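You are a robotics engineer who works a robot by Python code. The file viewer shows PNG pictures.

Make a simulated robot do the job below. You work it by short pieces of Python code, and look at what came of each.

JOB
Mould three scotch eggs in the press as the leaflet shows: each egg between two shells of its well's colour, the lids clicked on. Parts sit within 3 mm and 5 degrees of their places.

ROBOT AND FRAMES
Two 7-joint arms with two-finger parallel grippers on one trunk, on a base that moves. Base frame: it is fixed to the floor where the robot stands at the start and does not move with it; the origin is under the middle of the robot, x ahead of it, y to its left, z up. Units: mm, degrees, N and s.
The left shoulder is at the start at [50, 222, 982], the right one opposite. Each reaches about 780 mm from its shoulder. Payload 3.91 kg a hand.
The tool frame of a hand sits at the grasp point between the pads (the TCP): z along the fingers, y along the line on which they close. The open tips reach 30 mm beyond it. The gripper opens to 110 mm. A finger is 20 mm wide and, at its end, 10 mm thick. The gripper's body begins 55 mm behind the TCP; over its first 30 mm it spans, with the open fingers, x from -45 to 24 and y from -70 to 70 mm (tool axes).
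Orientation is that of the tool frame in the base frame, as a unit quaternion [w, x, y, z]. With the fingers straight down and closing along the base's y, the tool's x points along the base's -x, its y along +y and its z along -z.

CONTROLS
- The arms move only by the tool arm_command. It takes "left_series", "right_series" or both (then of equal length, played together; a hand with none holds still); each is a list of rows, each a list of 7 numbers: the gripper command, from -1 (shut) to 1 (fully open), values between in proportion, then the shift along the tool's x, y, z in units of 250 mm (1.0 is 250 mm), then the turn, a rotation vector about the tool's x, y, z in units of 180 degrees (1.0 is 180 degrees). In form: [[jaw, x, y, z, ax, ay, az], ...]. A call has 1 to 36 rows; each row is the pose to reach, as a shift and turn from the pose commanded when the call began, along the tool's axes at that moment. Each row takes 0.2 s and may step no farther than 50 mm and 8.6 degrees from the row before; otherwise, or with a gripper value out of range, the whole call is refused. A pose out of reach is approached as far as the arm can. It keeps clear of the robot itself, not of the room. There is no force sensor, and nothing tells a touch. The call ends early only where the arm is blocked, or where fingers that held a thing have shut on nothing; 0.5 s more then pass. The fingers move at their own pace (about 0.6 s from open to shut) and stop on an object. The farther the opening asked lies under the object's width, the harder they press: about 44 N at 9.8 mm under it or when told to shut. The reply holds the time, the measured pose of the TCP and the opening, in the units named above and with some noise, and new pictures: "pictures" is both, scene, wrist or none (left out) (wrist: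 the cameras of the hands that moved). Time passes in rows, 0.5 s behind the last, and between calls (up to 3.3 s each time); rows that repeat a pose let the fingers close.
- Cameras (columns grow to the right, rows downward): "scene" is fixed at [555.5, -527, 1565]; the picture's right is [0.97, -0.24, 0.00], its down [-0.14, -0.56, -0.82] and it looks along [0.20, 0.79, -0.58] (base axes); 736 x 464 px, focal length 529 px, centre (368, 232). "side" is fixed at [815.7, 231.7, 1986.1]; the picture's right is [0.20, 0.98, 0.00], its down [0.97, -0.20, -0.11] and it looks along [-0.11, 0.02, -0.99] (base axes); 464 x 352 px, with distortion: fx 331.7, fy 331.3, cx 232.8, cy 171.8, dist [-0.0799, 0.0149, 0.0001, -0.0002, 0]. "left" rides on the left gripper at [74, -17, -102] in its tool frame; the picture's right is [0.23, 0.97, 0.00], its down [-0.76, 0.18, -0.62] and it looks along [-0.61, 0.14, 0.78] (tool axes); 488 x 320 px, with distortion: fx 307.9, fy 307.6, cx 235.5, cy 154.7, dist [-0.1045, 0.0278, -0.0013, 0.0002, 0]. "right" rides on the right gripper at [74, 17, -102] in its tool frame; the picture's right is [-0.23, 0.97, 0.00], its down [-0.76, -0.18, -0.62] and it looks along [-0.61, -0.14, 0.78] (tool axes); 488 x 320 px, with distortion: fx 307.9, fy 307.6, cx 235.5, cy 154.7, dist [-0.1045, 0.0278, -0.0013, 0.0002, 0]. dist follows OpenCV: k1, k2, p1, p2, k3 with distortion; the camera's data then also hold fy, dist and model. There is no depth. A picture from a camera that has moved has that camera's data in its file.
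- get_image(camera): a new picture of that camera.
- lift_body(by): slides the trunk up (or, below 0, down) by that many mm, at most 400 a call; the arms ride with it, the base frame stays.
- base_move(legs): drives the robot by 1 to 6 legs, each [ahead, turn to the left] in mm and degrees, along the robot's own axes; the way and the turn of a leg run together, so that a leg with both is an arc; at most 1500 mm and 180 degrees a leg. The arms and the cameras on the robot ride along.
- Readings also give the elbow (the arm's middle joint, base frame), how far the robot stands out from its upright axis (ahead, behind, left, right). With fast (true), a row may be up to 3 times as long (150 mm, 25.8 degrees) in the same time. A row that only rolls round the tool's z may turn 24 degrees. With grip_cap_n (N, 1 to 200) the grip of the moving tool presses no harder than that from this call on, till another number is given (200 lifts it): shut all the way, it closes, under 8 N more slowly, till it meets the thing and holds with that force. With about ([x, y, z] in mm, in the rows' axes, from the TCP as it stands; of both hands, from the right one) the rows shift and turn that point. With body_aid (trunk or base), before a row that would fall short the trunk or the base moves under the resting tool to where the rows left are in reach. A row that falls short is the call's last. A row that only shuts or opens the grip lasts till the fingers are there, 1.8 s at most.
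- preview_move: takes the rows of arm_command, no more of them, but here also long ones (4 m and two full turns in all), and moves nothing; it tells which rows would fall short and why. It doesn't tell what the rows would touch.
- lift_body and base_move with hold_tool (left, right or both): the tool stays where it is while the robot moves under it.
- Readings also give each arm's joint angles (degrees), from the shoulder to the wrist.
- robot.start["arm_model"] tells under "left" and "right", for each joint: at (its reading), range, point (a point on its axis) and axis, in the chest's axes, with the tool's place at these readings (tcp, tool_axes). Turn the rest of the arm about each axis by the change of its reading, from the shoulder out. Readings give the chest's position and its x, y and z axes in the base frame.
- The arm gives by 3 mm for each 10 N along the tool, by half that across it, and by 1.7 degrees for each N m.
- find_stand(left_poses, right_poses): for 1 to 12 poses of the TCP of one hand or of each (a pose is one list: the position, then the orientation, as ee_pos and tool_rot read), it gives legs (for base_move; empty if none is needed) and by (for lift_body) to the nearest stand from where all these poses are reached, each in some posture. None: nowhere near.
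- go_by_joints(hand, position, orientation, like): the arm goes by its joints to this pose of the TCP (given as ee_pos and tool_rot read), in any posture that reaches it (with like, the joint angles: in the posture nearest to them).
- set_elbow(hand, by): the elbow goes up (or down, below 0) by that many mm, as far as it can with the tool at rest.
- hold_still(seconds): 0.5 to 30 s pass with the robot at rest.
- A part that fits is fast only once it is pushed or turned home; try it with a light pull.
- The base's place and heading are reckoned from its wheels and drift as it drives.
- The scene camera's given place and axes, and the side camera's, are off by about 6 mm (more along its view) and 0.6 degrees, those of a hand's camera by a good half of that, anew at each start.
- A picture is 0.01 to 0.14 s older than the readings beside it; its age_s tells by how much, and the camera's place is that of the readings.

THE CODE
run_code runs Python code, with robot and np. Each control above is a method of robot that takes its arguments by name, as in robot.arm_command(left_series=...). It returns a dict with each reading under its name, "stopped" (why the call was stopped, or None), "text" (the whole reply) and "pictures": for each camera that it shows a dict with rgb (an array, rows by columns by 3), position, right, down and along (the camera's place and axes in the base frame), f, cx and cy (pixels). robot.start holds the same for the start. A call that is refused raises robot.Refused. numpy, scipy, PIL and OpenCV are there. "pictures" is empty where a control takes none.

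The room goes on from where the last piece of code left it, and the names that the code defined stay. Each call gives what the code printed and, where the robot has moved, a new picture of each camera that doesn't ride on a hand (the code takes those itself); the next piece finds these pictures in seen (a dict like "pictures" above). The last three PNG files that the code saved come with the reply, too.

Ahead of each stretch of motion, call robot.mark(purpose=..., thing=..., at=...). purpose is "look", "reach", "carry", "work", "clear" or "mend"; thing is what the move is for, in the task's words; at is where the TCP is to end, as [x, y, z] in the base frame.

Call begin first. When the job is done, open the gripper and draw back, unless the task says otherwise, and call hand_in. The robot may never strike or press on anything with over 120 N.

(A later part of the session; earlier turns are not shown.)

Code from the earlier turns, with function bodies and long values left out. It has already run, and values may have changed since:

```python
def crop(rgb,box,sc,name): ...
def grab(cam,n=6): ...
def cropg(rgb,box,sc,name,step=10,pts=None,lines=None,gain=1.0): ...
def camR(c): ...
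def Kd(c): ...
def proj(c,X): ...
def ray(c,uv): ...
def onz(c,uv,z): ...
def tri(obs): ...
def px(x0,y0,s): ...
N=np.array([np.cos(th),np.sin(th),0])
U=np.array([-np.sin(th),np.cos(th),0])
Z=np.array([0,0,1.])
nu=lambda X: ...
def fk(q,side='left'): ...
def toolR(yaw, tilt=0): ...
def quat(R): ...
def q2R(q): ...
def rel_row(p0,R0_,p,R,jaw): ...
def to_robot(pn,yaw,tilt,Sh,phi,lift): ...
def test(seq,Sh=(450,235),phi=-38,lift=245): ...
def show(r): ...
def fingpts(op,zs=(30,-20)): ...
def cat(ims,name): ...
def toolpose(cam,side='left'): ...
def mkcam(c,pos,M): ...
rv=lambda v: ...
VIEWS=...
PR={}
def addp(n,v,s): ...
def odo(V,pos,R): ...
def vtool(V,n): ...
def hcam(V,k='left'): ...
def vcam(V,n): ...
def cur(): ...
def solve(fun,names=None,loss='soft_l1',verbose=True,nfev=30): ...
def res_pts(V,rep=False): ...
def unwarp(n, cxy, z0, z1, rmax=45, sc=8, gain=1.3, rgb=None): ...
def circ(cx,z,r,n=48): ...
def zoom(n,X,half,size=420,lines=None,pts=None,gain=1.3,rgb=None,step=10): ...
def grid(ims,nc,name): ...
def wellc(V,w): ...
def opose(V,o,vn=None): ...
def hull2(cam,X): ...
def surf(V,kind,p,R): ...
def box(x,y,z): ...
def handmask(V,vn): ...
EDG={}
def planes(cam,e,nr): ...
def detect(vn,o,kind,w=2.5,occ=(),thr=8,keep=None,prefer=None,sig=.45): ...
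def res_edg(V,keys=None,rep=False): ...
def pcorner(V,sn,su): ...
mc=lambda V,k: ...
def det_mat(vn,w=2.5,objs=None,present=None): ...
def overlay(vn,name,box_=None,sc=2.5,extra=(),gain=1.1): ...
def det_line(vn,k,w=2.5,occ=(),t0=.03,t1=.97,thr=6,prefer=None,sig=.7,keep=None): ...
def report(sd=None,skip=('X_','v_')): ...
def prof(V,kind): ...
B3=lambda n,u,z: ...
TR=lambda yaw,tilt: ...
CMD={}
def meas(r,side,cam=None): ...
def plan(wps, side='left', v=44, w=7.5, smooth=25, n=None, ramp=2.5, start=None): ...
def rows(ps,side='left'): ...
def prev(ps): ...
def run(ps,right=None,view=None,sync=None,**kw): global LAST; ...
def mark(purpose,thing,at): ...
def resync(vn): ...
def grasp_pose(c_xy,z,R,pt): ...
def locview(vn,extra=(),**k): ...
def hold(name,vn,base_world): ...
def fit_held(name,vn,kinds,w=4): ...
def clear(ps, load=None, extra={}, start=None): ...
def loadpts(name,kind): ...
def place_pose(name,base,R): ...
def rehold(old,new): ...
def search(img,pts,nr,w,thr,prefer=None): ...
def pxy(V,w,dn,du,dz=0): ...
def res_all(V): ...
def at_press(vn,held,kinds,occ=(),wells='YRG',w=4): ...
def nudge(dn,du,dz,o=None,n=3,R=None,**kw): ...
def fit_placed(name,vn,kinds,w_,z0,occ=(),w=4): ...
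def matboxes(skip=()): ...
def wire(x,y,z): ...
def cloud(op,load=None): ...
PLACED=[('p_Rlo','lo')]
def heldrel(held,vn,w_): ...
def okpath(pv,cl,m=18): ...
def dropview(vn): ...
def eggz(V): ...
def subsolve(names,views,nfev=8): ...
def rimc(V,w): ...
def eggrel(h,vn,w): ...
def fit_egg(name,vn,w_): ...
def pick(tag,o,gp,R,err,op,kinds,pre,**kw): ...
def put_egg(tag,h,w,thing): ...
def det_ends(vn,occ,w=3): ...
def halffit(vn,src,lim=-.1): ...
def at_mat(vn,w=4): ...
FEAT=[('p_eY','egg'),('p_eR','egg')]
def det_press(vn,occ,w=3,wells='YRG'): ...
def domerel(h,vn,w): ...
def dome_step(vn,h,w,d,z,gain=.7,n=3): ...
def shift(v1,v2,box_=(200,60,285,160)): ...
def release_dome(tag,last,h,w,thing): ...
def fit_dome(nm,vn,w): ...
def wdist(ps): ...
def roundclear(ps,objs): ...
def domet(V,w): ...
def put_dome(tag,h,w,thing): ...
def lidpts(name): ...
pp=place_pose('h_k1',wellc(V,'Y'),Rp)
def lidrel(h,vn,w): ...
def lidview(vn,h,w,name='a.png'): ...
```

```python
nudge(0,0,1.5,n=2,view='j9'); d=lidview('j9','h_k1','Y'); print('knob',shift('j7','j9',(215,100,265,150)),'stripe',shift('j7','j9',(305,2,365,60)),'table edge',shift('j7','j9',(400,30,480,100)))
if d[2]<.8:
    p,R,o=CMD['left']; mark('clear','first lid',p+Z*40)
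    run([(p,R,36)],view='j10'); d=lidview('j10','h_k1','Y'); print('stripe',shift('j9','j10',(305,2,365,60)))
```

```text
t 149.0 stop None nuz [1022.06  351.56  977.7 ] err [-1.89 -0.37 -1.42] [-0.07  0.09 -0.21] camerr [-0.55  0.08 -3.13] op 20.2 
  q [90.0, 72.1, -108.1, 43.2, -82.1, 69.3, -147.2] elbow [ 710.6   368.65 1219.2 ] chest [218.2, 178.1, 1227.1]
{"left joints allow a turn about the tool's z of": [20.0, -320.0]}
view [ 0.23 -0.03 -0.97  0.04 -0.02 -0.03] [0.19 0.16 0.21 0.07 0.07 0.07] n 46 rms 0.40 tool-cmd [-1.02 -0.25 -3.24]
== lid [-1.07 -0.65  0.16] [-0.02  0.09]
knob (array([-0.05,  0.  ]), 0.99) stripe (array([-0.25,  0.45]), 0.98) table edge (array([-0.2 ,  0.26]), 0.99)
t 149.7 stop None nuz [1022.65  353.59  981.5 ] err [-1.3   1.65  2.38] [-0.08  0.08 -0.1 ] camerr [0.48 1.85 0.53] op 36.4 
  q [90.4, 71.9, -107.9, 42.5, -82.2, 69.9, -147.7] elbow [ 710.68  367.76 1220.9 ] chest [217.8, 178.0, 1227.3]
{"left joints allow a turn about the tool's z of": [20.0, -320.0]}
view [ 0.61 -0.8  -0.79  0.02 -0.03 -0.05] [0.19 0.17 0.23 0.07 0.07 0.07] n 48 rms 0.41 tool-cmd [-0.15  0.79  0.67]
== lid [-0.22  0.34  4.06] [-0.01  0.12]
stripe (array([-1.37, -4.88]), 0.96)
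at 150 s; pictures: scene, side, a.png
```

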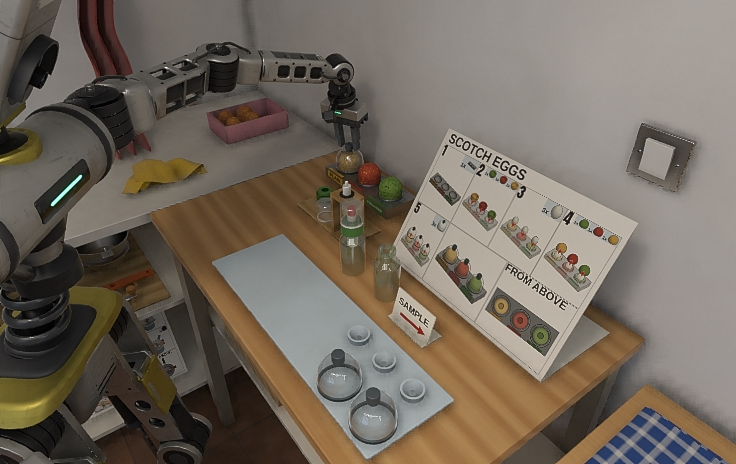

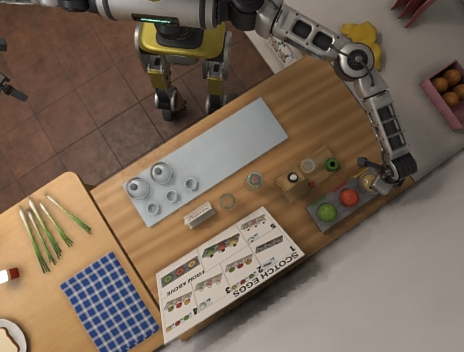

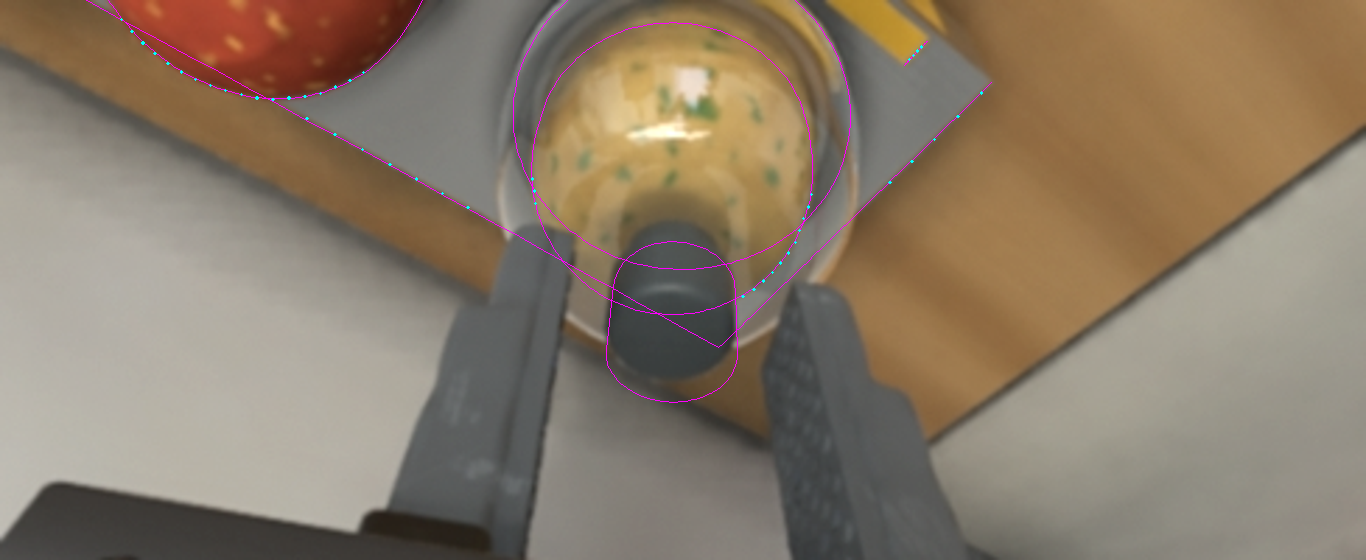

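```python
def fit_lid(w,vn):
    nm='p_k'+w
    if nm not in PR: addp(nm,np.r_[wellc(cur(),w),0,0],[3,3,2,.3,.3])
    for ww in(4,2):
        detect(vn,nm,'knob',ww,thr=4); ks=[k for k in EDG if k[1]==nm]; sd=solve(lambda V:res_edg(V,ks),[nm],verbose=False)
    V=cur(); res_edg(V,ks,True); print(nm,'rel. well',nu(V[nm][:3]-wellc(V,w)),sd[nm])
fit_lid('Y','j10'); PLACED.append(('p_kY','knob')); FEAT.append(('p_kY','knob'))
V=cur(); p,R0_,o=CMD['left']
R=TR(-10,10); gp=grasp_pose(V['c_k2'],V['zmat'][0]+59.5,R,(-1,.1,30)); hov=gp-R[:,2]*28
ps=plan([(p+Z*35,R0_,36),(B3(965,325,1030),TR(20,10),36),(B3(790,235,1030),TR(13,10),36),(B3(680,80,1030),TR(4,10),36),(hov+Z*35+U*20,R,36),(hov,R,36)],v=46,w=8,smooth=15,ramp=3)
full=ps+[(gp,R,36)]
pv,cl=prev(full),clear(full,None,matboxes(['c_k2'])); rc=roundclear(full,[('p_kY','knob'),('c_k2','knob')]); print(len(ps),pv,cl,wdist(full),rc); okpath(pv,cl); assert min(v[0] for v in rc.values())>5
mark('reach','second lid',gp)
run(ps,view='k1'); err=at_mat('k1'); overlay('k1','b.png',extra=[('c_k2','lid'),('c_k3','lid')])
assert np.linalg.norm(err)<4
pick('k','c_k2',gp,R,err,36,['knob'],28)
V=cur(); hc=vcam(V,'k3'); pL,RL=opose(V,'h_k2','k3'); ln=[proj(hc,circ([0,0],0,37.5)@RL.T+pL)]
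cat([cropg(VIEWS[vn][0]['rgb'],(160,0,320,150),4.3,None,lines=ln) for vn in('k2','k3')],'c.png')
```

```text
('j10', 'p_kY', 'knob') 53 mean 0.06 rms 0.56
p_kY rel. well [-0.38  0.15 -1.06] [0.29 0.37 0.3  0.27 0.26]
21 None {'wall': (23, 1), 'c_k3': (25, 22)} [559. 554. 526. 483. 441. 398. 356. 316. 288. 268. 254. 247. 257. 279. 306. 337. 370. 405. 431. 444. 449. 455.] {'p_kY': (np.float64(9.0), 1), 'c_k2': (np.float64(8.4), 21)}
t 154.2 stop None nuz [ 607.86 -209.65  981.9 ] err [-0.13 -1.2   0.17] [-0.13  0.18  0.16] camerr [ 0.81 -0.23  0.04] op 36.4 
  q [91.0, 8.9, -102.1, 88.2, -98.1, 81.4, -69.4] elbow [ 693.03   54.37 1226.7 ] chest [216.2, 177.9, 1227.6]
{"left joints allow a turn about the tool's z of": [100.0, -260.0]}
view [-1.55  0.35  1.09  0.02  0.03 -0.02] n 108 rms 1.30 tool-cmd [-0.97  0.18  1.19] [-0.05  0.17  0.14]
t 155.4 stop None nuz [ 614.25 -208.21  955.1 ] err [0.88 1.19 1.66] [-0.11  0.07  0.04] camerr [ 0.73  2.06 -0.62] op 36.4 
  q [88.3, 8.8, -104.0, 86.4, -100.5, 78.7, -70.2] elbow [ 693.31   55.87 1211.4 ] chest [216.1, 177.9, 1227.6]
{"left joints allow a turn about the tool's z of": [100.0, -270.0]}
view [-0.41 -0.46  0.81 -0.01  0.   -0.07] n 129 rms 1.10 tool-cmd [0.25 1.35 1.33] [-0.17  0.07 -0.01]
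residual (tool axes) [-0.71  1.36 -0.5 ]
t 156.6 stop None nuz [ 611.97 -209.35  954.8 ] err [-0.65  1.17  1.91] [-0.22 -0.06  0.14] camerr [1.25 0.02 0.25] op 20.0 
  q [88.3, 8.7, -104.0, 86.3, -100.6, 78.7, -70.0] elbow [ 693.3    52.87 1213.3 ] chest [216.1, 177.9, 1227.5]
{"left joints allow a turn about the tool's z of": [100.0, -270.0]}
view [-0.24  0.38  0.09 -0.01 -0.11  0.13] n 94 rms 0.99 tool-cmd [0.22 1.04 1.17] [-0.25 -0.16  0.23]
('k3', 'h_k2', 'knob') 21 mean -0.02 rms 0.27
h_k2 [  5.98   1.35 -88.6    0.02  -0.  ] +- [0.26 0.21 0.28 0.14 0.14] base [ 618.89 -210.43  865.45] axis tilt n,u (deg) [-0.01 -0.01]
shift on closing [ 0.05 -0.16  0.17  0.02 -0.  ]
at 157 s; pictures: scene, side, b.png, a.png, c.png
```

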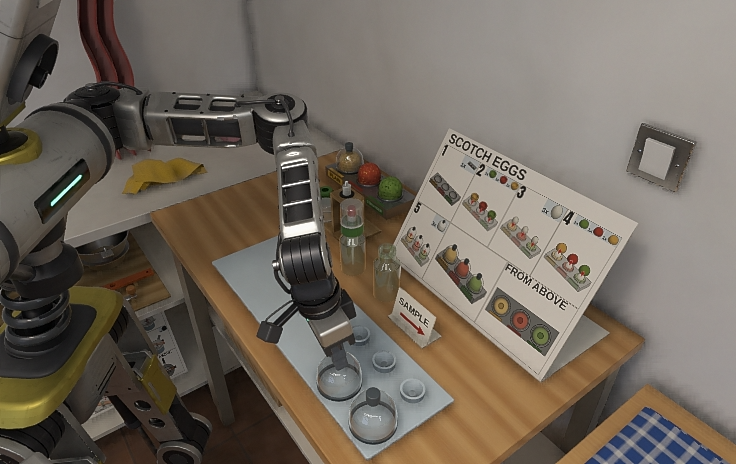

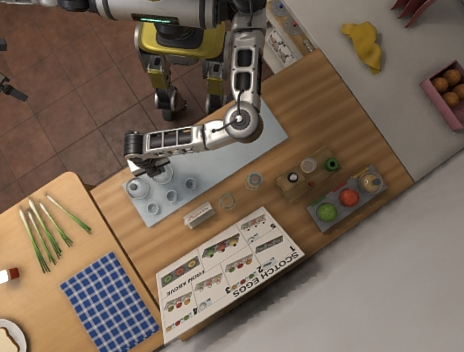

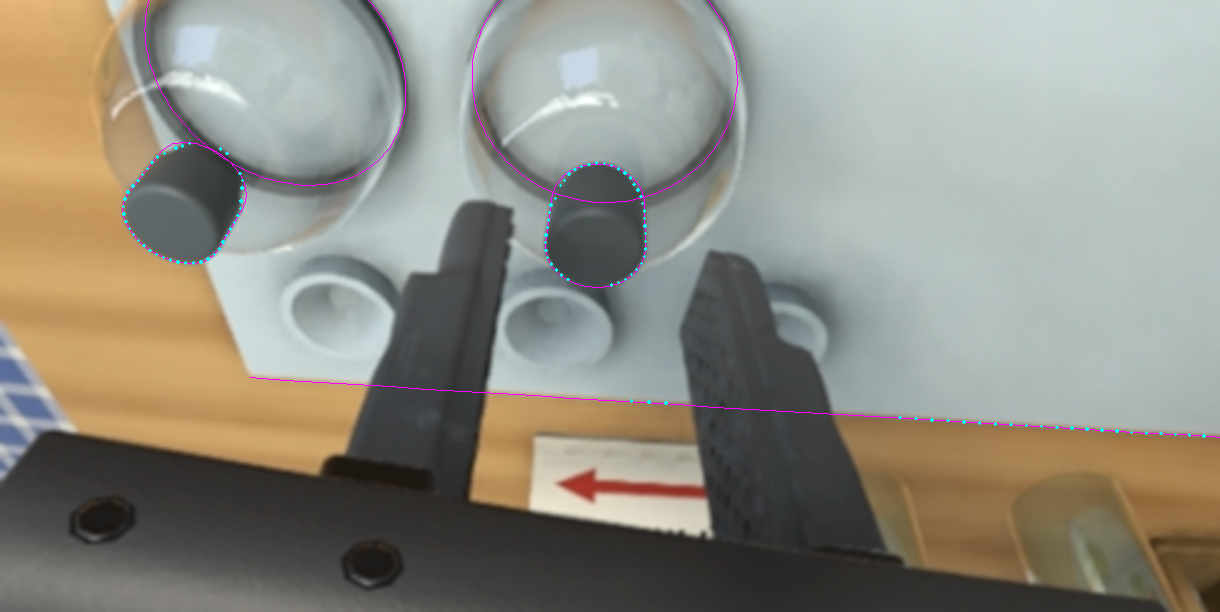

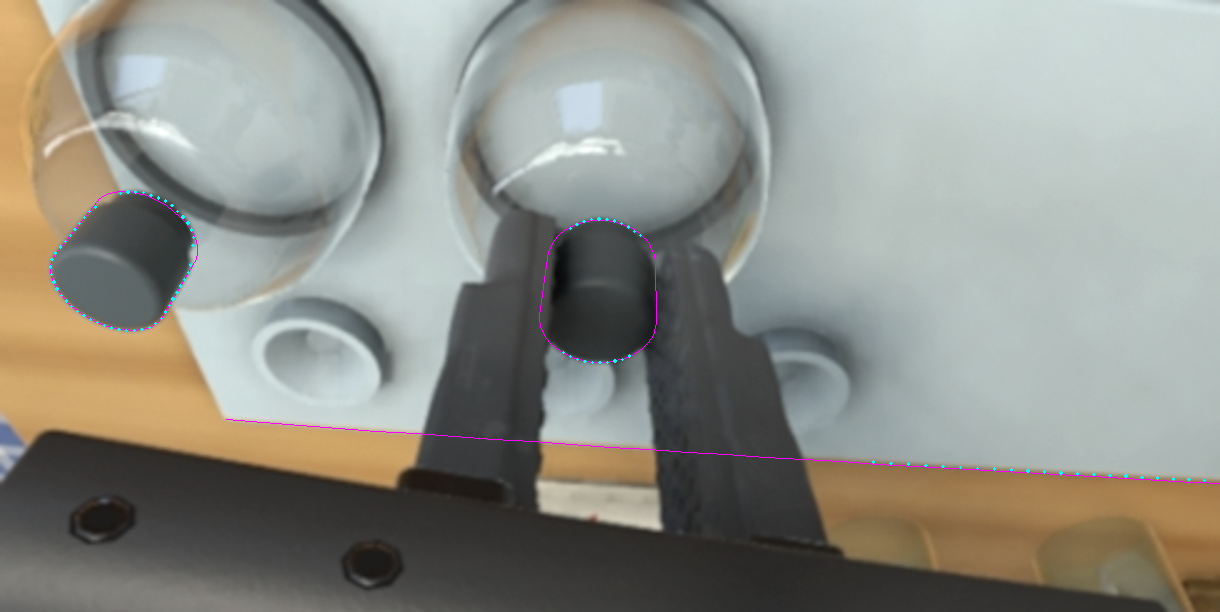

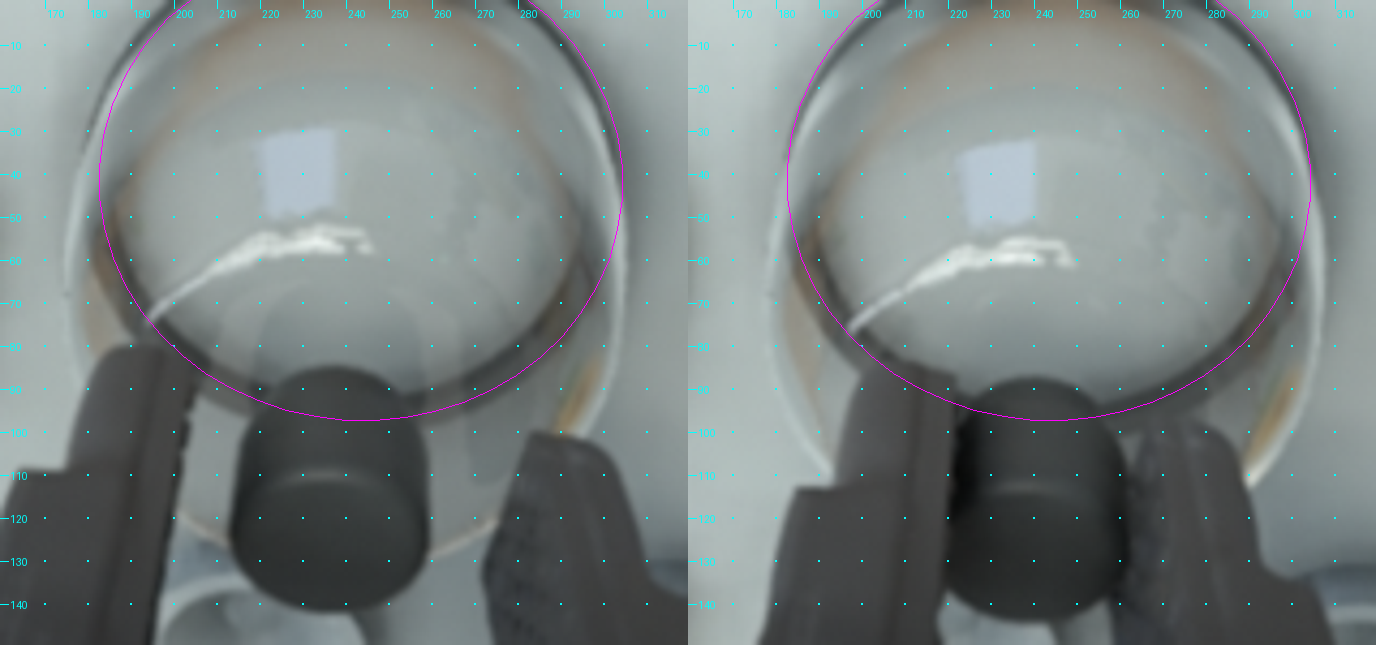

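```python
CMD['left'][0]=CMD['left'][0]+B3(-.3,.4,.6)
V=cur(); p0_=CMD['left'][0]
Rp=TR(18,10); pp=place_pose('h_k2',wellc(V,'R')+N*.4,Rp); print(nu(pp))
ps=plan([(p0_+Z*45,R,0),(B3(665,30,1045),TR(0,10),0),(B3(795,245,1072),TR(10,10),0),(pp+Z*96-N*45,Rp,0),(pp+Z*84,Rp,0),(pp+Z*20,Rp,0)],v=45,smooth=13,ramp=5)
full=ps+[(pp,Rp,0)]
pv,cl=prev(full),clear(full,lidpts('h_k2'),matboxes()); print(len(ps),pv,cl,wdist(full)); okpath(pv,cl); print(np.array([nu(x[0]-pp) for x in ps[-7:]]))
mark('carry','second lid',pp)
run(ps,view='k4'); d=lidview('k4','h_k2','R'); print('knob',shift('k3','k4',(222,100,258,135)))
V=cur(); hc=vcam(V,'k3'); pL,RL=opose(V,'h_k2','k3'); ln=[proj(hc,circ([0,0],0,37.5)@RL.T+pL)]
cat([cropg(VIEWS[vn][0]['rgb'],(160,0,320,150),4.3,None,lines=ln,gain=g_) for vn,g_ in(('k3',1),('k4',1.5))],'b.png')
```

```text
[1023.58  263.83  975.67]
24 None {'stand': (43, 14), 'bottle': (47, 11), 'gcap': (56, 25), 'wall': (27, 25), 'c_k3': (15, 1)} [456. 454. 449. 428. 396. 361. 328. 298. 272. 261. 260. 266. 279. 298. 325. 369. 413. 457. 502. 537. 546. 547. 547. 548. 550.]
[[-89.22  -4.54  96.08]
 [-45.23  -0.53  94.68]
 [ -8.96  -0.    83.89]
 [ -0.15   0.    59.65]
 [ -0.     0.    37.64]
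 [  0.     0.    24.38]
 [  0.     0.    20.  ]]
t 161.9 stop None nuz [1023.53  264.66  996.2 ] err [-0.05  0.83  0.53] [ 0.12 -0.2  -0.03] camerr [ 0.45  0.36 -0.02] op 20.0 
  q [92.9, 67.2, -106.0, 50.5, -87.3, 72.8, -138.3] elbow [ 720.1  344.1 1229.6] chest [217.2, 177.3, 1227.5]
{"left joints allow a turn about the tool's z of": [30.0, -310.0]}
view [ 0.61  0.09 -0.24  0.05 -0.03 -0.01] [0.15 0.15 0.16 0.07 0.07 0.05] n 83 rms 0.71 tool-cmd [0.79 0.45 0.02]
== lid [ 1.46  0.5  20.04] [ 0.01 -0.28]
knob (array([ 0.25, -0.37]), 0.94)
at 162 s; pictures: scene, side, a.png, b.png
```

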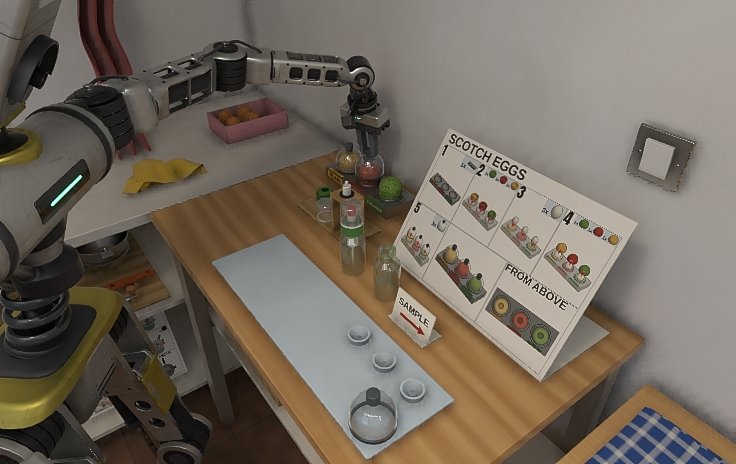

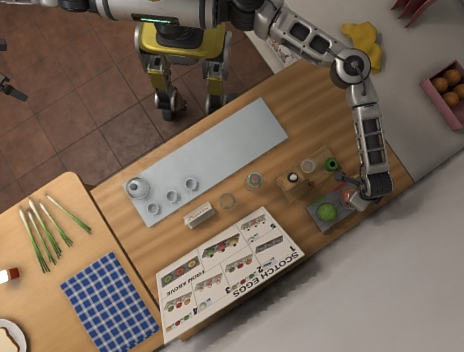

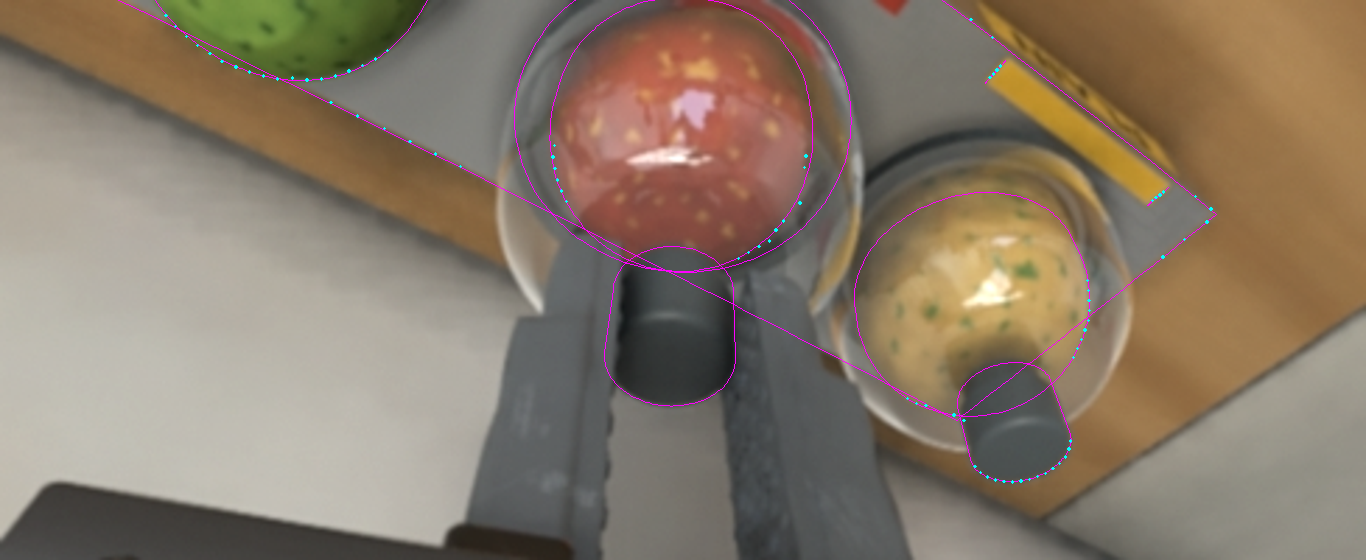

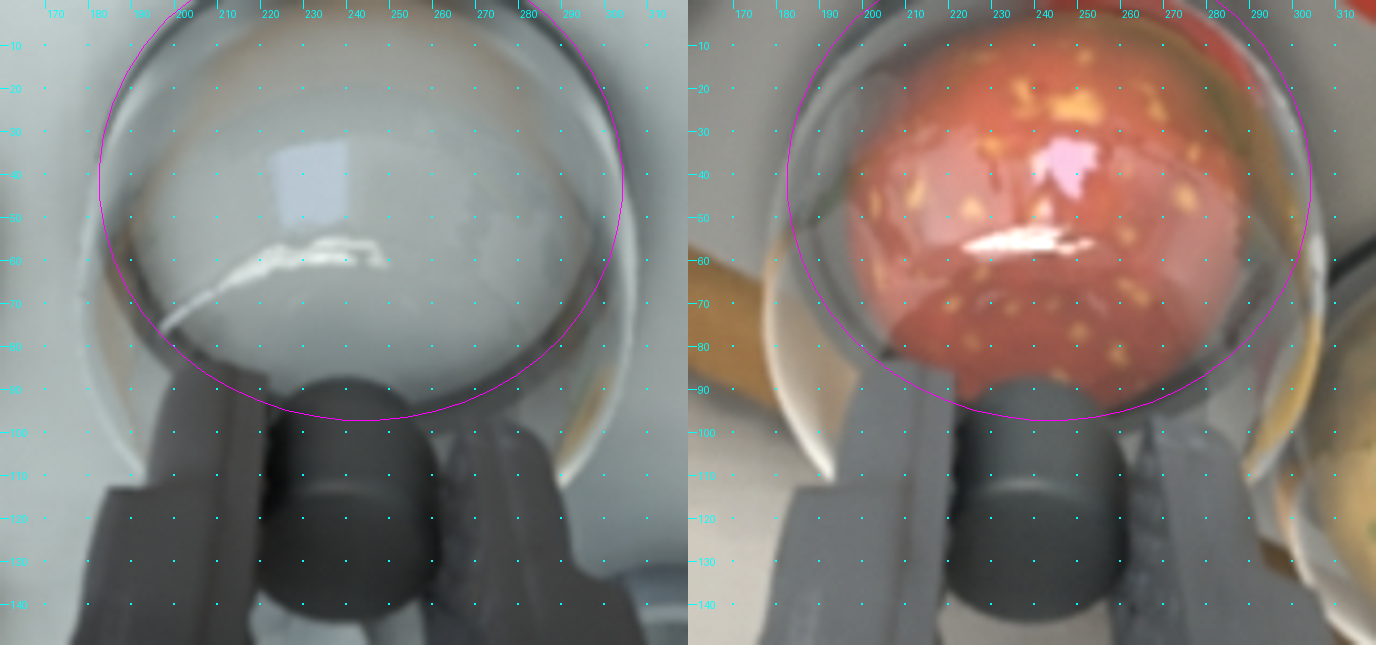

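```python
def seat_lid(tag,h,w,d,thing):
    mark('work',thing,pp)
    nudge(.9*(-.3-d[0]),.9*(-.3-d[1]),-.5-d[2],n=5,view=tag+'5'); d=lidview(tag+'5',h,w)
    assert d[2]<2.3 and np.hypot(*d[:2])<2
    nudge(.6,.15,-7.3,n=3,view=tag+'6'); d1=lidview(tag+'6',h,w); print('knob',shift(tag+'4',tag+'6',(222,100,258,135)))
    assert d1[2]<.9
    nudge(-.8,-.2,11.3,n=3,view=tag+'7'); d2=lidview(tag+'7',h,w); print('knob',shift(tag+'6',tag+'7',(222,100,258,135)))
    assert d2[2]<d1[2]+.5
    p,R,o=CMD['left']; mark('clear',thing,p+Z*40)
    run([(p,R,36)],view=tag+'8'); d3=lidview(tag+'8',h,w); print('hand sprang up by',d3[2]-d2[2])
    fit_lid(w,tag+'8'); PLACED.append(('p_k'+w,'knob')); FEAT.append(('p_k'+w,'knob'))
seat_lid('k','h_k2','R',d,'second lid')
```

```text
t 163.1 stop None nuz [1021.99  263.77  976.8 ] err [-0.01  0.65  1.67] [ 0.15 -0.31  0.07] camerr [0.76 0.85 2.04] op 20.0 
  q [90.2, 67.1, -106.0, 50.8, -86.7, 70.1, -137.6] elbow [ 721.3   343.08 1221.2 ] chest [216.8, 177.1, 1227.6]
{"left joints allow a turn about the tool's z of": [30.0, -310.0]}
view [-0.22 -0.62 -0.18  0.02 -0.04  0.01] [0.13 0.12 0.13 0.06 0.07 0.05] n 83 rms 0.56 tool-cmd [-0.06  0.25  1.67]
== lid [-0.77 -0.46  1.17] [-0.13 -0.25]
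t 163.9 stop None nuz [1021.47  264.08  976.1 ] err [-1.13  0.82  8.27] [-0.02 -0.5   0.05] camerr [0.09 1.28 9.03] op 20.0 
  q [89.6, 66.9, -105.8, 50.3, -86.4, 69.7, -137.9] elbow [ 719.13  343.84 1221.5 ] chest [215.4, 177.0, 1227.3]
{"left joints allow a turn about the tool's z of": [30.0, -310.0]}
view [-0.42 -0.72 -0.79  0.04 -0.02  0.  ] [0.13 0.12 0.12 0.06 0.07 0.05] n 79 rms 0.45 tool-cmd [-1.17  0.54  7.86]
== lid [-1.12 -0.25  0.06] [-0.23 -0.1 ]
knob (array([0.31, 0.19]), 0.99)
t 164.7 stop None nuz [1021.6   264.14  976.1 ] err [-0.2   1.07 -3.03] [-0.1  -0.28  0.05] camerr [ 0.94  1.48 -2.33] op 20.0 
  q [90.2, 67.5, -105.8, 51.5, -86.9, 70.1, -137.3] elbow [ 721.06  343.82 1220.3 ] chest [218.2, 177.6, 1226.4]
{"left joints allow a turn about the tool's z of": [30.0, -310.0]}
view [-0.36 -0.67 -0.74  0.04 -0.04 -0.  ] [0.13 0.12 0.12 0.06 0.07 0.05] n 82 rms 0.49 tool-cmd [-0.21  0.79 -3.43]
== lid [-1.19 -0.2   0.06] [-0.08 -0.1 ]
knob (array([ 0.26, -0.04]), 0.99)
t 165.4 stop None nuz [1021.4   262.82  979.2 ] err [-0.4  -0.25  0.07] [-0.04  0.23  0.09] camerr [ 0.99 -0.51 -0.45] op 36.7 
  q [90.4, 66.9, -105.7, 50.5, -86.8, 71.0, -137.7] elbow [ 721.92  342.19 1221.1 ] chest [218.0, 177.3, 1226.8]
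{"left joints allow a turn about the tool's z of": [30.0, -310.0]}
view [-0.01  0.33  0.42  0.05 -0.07  0.04] [0.14 0.13 0.13 0.06 0.07 0.05] n 81 rms 0.51 tool-cmd [ 0.41 -0.07  0.23]
== lid [-1.21 -0.68  3.68] [ 0.33 -0.34]
hand sprang up by 3.624658630063891
('k8', 'p_kR', 'knob') 53 mean 0.03 rms 0.55
p_kR rel. well [-0.62  0.15 -0.99] [0.3  0.37 0.3  0.27 0.26]
at 165 s; pictures: scene, side, a.png
```

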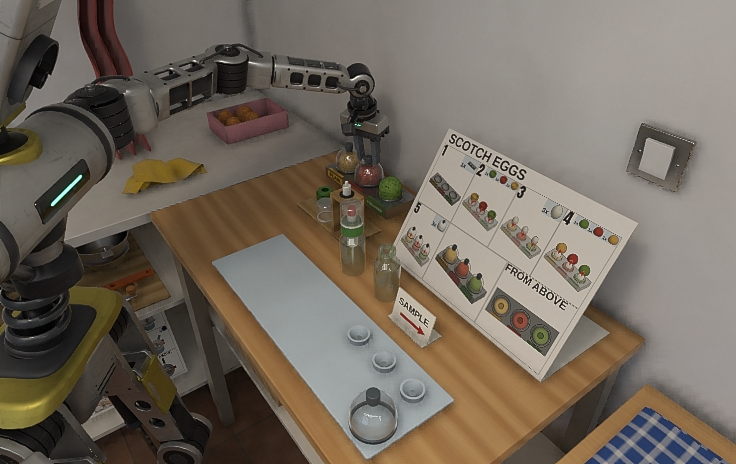

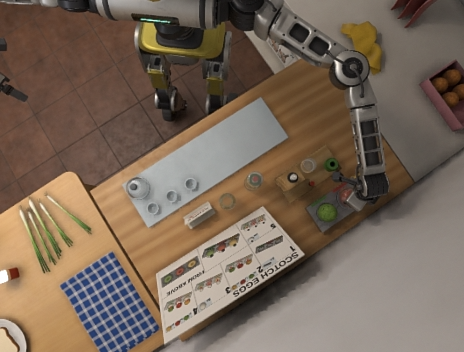

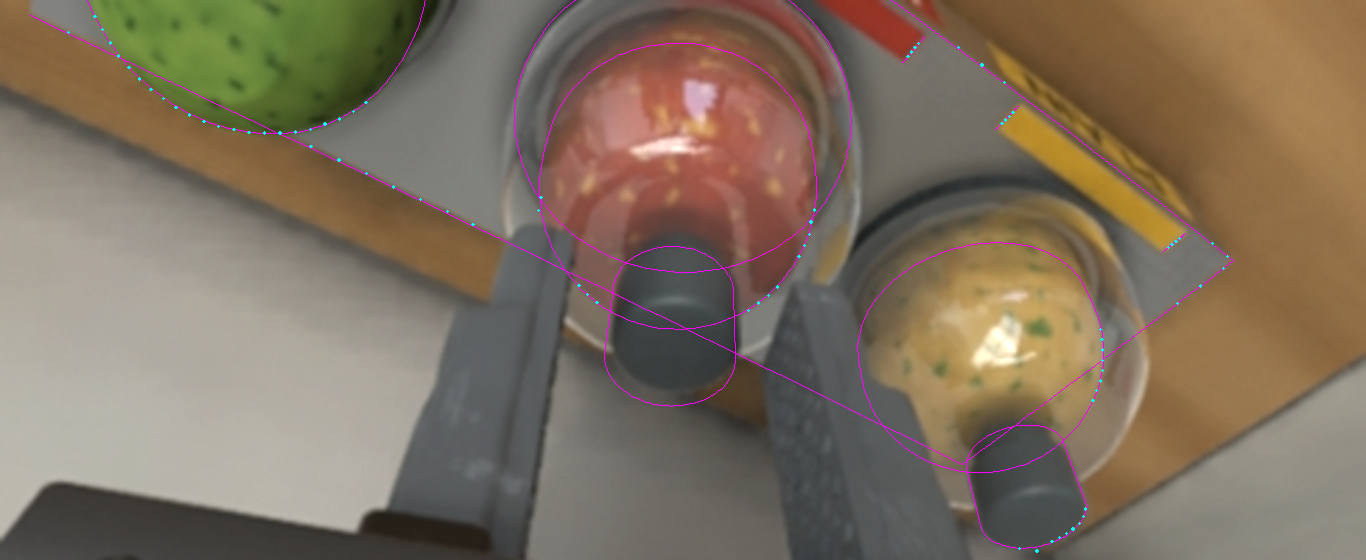

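```python
V=cur(); p,R0_,o=CMD['left']
R=TR(-35,10); gp=grasp_pose(V['c_k3'],V['zmat'][0]+59.5,R,(-1,.1,30)); hov=gp-R[:,2]*28
ps=plan([(p+Z*35,R0_,36),(B3(950,175,1085),TR(10,10),36),(B3(820,10,1105),TR(-6,10),36),(B3(735,-115,1080),TR(-19,10),36),(hov+Z*35+U*15+N*8,R,36),(hov,R,36)],v=46,w=8,smooth=15,ramp=3)
full=ps+[(gp,R,36)]
pv,cl=prev(full),clear(full,None,matboxes(['c_k3'])); rc=roundclear(full,[('p_kR','knob'),('c_k3','knob')]); print(len(ps),pv,cl,wdist(full),rc); okpath(pv,cl); assert min(v[0] for v in rc.values())>5
mark('reach','third lid',gp)
run(ps,view='m1'); err=at_mat('m1'); overlay('m1','b.png',extra=[('c_k3','lid')])
assert np.linalg.norm(err)<4
pick('m','c_k3',gp,R,err,36,['knob'],28)
V=cur(); hc=vcam(V,'m3'); pL,RL=opose(V,'h_k3','m3'); ln=[proj(hc,circ([0,0],0,37.5)@RL.T+pL)]
cat([cropg(VIEWS[vn][0]['rgb'],(160,0,320,150),4.3,None,lines=ln) for vn in('m2','m3')],'c.png')
```

```text
21 None {'pump': (55, 8), 'bottle': (31, 12), 'wall': (29, 1)} [545. 541. 525. 502. 481. 460. 441. 425. 412. 405. 402. 404. 410. 420. 433. 449. 469. 492. 510. 519. 522. 529.] {'p_kR': (np.float64(8.3), 1), 'c_k3': (np.float64(8.2), 21)}
t 169.9 stop None nuz [ 609.83 -297.18  980.4 ] err [ 0.01 -0.18 -1.33] [ 0.07 -0.28  0.28] camerr [ 1.52  0.82 -1.92] op 36.7 
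  q [89.2, -5.2, -101.9, 62.2, -95.0, 76.4, -105.8] elbow [ 644.62   -0.2  1221.4 ] chest [216.1, 178.2, 1228.1]
{"left joints allow a turn about the tool's z of": [60.0, -280.0]}
view [-1.56  0.71  0.65  0.02  0.04 -0.  ] n 55 rms 1.17 tool-cmd [-0.42  1.55 -0.97] [ 0.1  -0.18  0.35]
t 171.4 stop None nuz [ 614.   -301.32  954.4 ] err [-0.05 -0.6  -0.34] [-0.03 -0.16  0.27] camerr [-0.05 -0.12 -0.12] op 36.7 
  q [86.3, -6.6, -103.2, 58.3, -96.3, 73.9, -107.5] elbow [ 640.25   -4.16 1203.  ] chest [216.1, 178.2, 1228.1]
{"left joints allow a turn about the tool's z of": [60.0, -280.0]}
view [-0.16  1.13  0.1   0.02  0.   -0.  ] n 61 rms 1.02 tool-cmd [ 0.22  0.75 -0.13] [-0.02 -0.13  0.33]
residual (tool axes) [-0.56  0.12 -0.36]
t 172.4 stop None nuz [ 613.91 -301.28  954.2 ] err [ 0.28 -0.72 -0.13] [-0.01 -0.04  0.16] camerr [ 0.76 -0.67 -1.  ] op 20.1 
  q [86.3, -6.6, -103.3, 58.3, -96.3, 73.8, -107.6] elbow [ 640.25   -4.16 1203.  ] chest [216.1, 178.2, 1228.1]
{"left joints allow a turn about the tool's z of": [60.0, -280.0]}
view [-0.24  0.73  0.02  0.05 -0.04 -0.02] n 32 rms 0.84 tool-cmd [ 0.57  0.07 -0.55] [ 0.02 -0.08  0.16]
('m3', 'h_k3', 'knob') 21 mean -0.02 rms 0.43
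h_k3 [  5.44  -0.86 -88.5    0.01   0.  ] +- [0.27 0.21 0.28 0.14 0.14] base [ 618.93 -303.3   865.28] axis tilt n,u (deg) [-0.   -0.01]
shift on closing [ 0.01 -0.04 -0.    0.01  0.  ]
at 172 s; pictures: scene, side, b.png, a.png, c.png
```

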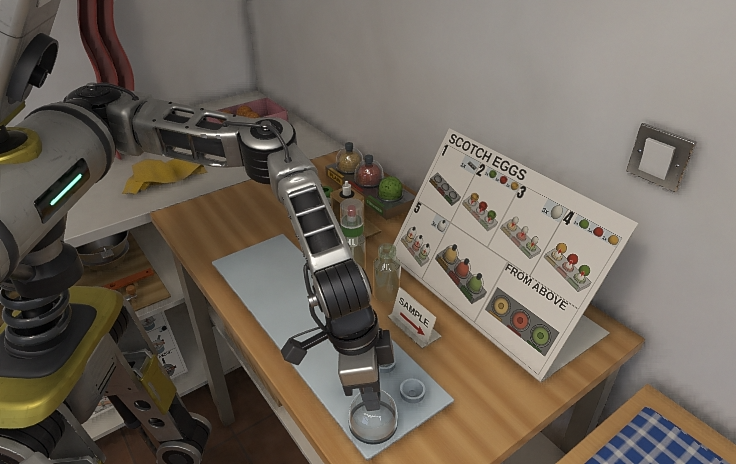

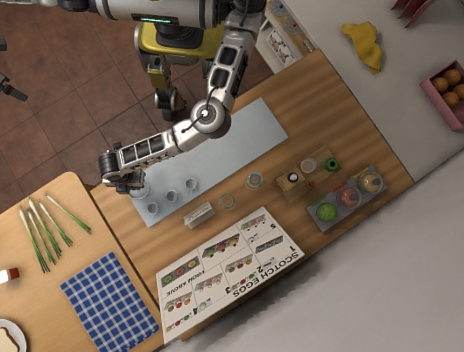

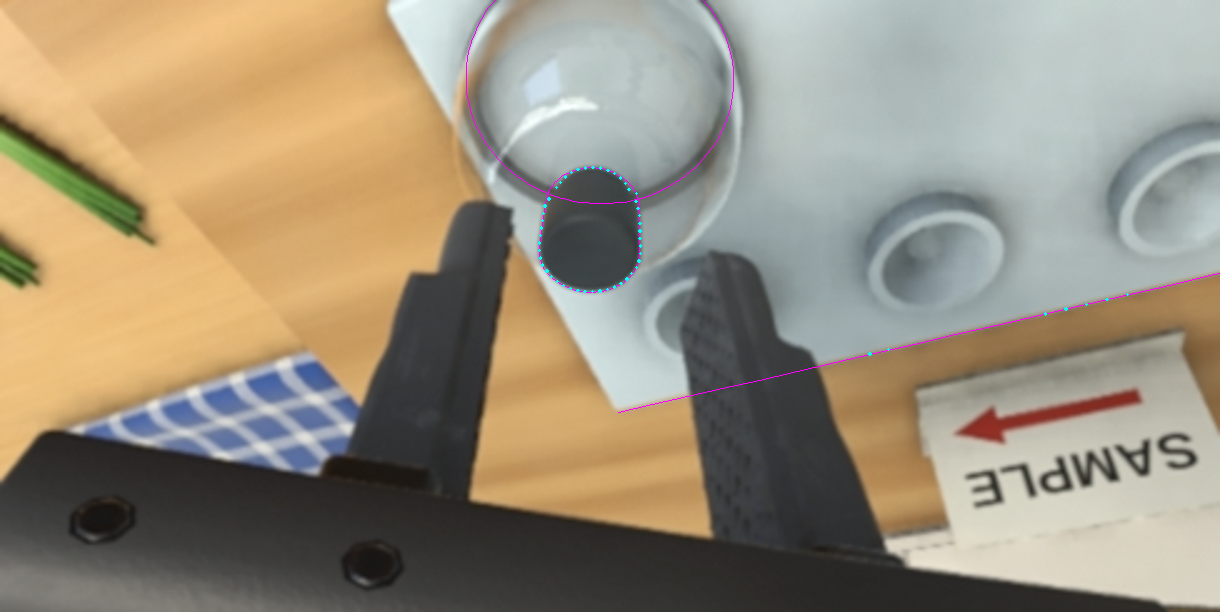

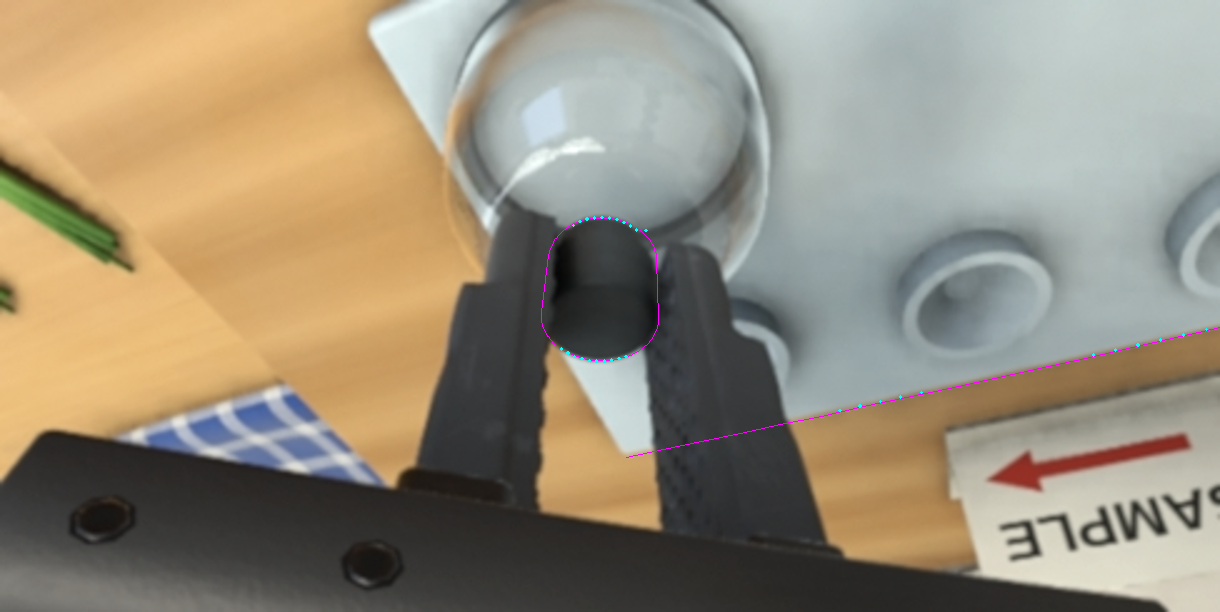

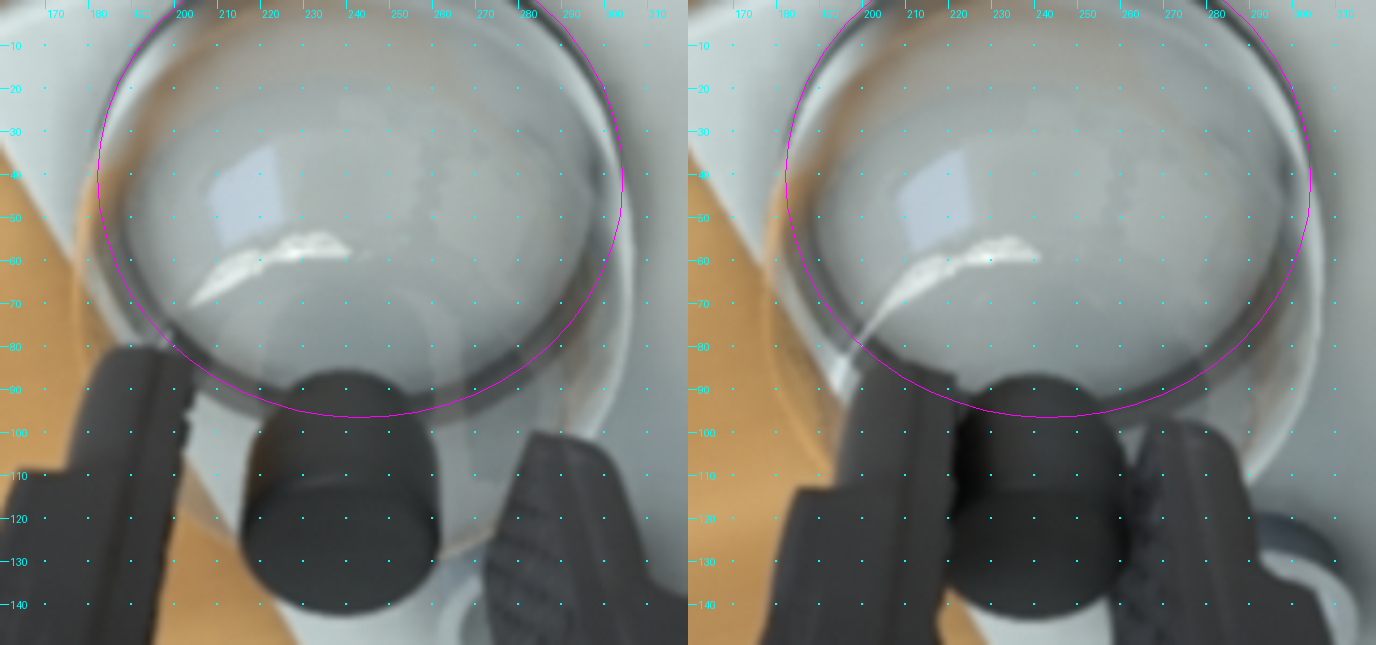

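```python
V=cur(); p0_=CMD['left'][0]
Rp=TR(12,10); pp=place_pose('h_k3',wellc(V,'G'),Rp); print(nu(pp))
ps=plan([(p0_+Z*45,R,0),(B3(745,-95,1140),TR(-18,10),0),(B3(850,45,1165),TR(-3,10),0),(B3(950,140,1130),TR(7,10),0),(pp+Z*88,Rp,0),(pp+Z*20,Rp,0)],v=45,smooth=15,ramp=5)
full=ps+[(pp,Rp,0)]
pv,cl=prev(full),clear(full,lidpts('h_k3')); print(len(ps),pv,cl,wdist(full)); okpath(pv,cl,24); print(np.array([nu(x[0]-pp) for x in ps[-7:]]))
mark('carry','third lid',pp)
run(ps,view='m4'); d=lidview('m4','h_k3','G'); print('knob',shift('m3','m4',(222,100,258,135)))
V=cur(); hc=vcam(V,'m3'); pL,RL=opose(V,'h_k3','m3'); ln=[proj(hc,circ([0,0],0,37.5)@RL.T+pL)]
cat([cropg(VIEWS[vn][0]['rgb'],(160,0,320,150),4.3,None,lines=ln,gain=g_) for vn,g_ in(('m3',1),('m4',1.5))],'b.png')
```

```text
[1023.52  176.55  975.56]
24 None {'pump': (43, 17), 'bottle': (27, 12), 'bottle2': (58, 9), 'wall': (33, 25)} [531. 529. 525. 512. 491. 471. 453. 438. 427. 420. 416. 415. 419. 427. 440. 456. 476. 498. 523. 543. 547. 547. 548. 549. 551.]
[[-57.54 -28.74 139.84]
 [-27.54 -13.69 112.87]
 [ -4.45  -2.21  86.42]
 [ -0.1   -0.05  58.6 ]
 [ -0.    -0.    37.14]
 [  0.     0.    24.26]
 [  0.     0.    20.  ]]
t 177.6 stop None nuz [1023.16  177.2   996.7 ] err [-0.36  0.65  1.14] [-0.04  0.04 -0.11] camerr [ 1.49  1.12 -0.5 ] op 20.1 
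  q [91.9, 58.2, -104.6, 50.0, -87.8, 73.5, -135.7] elbow [ 738.69  296.45 1229.4 ] chest [217.8, 177.2, 1226.0]
{"left joints allow a turn about the tool's z of": [30.0, -300.0]}
view [ 0.16 -0.53 -0.93  0.17  0.03  0.  ] [0.17 0.15 0.16 0.06 0.07 0.06] n 109 rms 0.87 tool-cmd [ 0.51  0.33 -0.61]
== lid [ 0.51  0.54 19.4 ] [ 0.07 -0.08]
knob (array([0.15, 0.2 ]), 0.88)
at 178 s; pictures: scene, side, a.png, b.png
```

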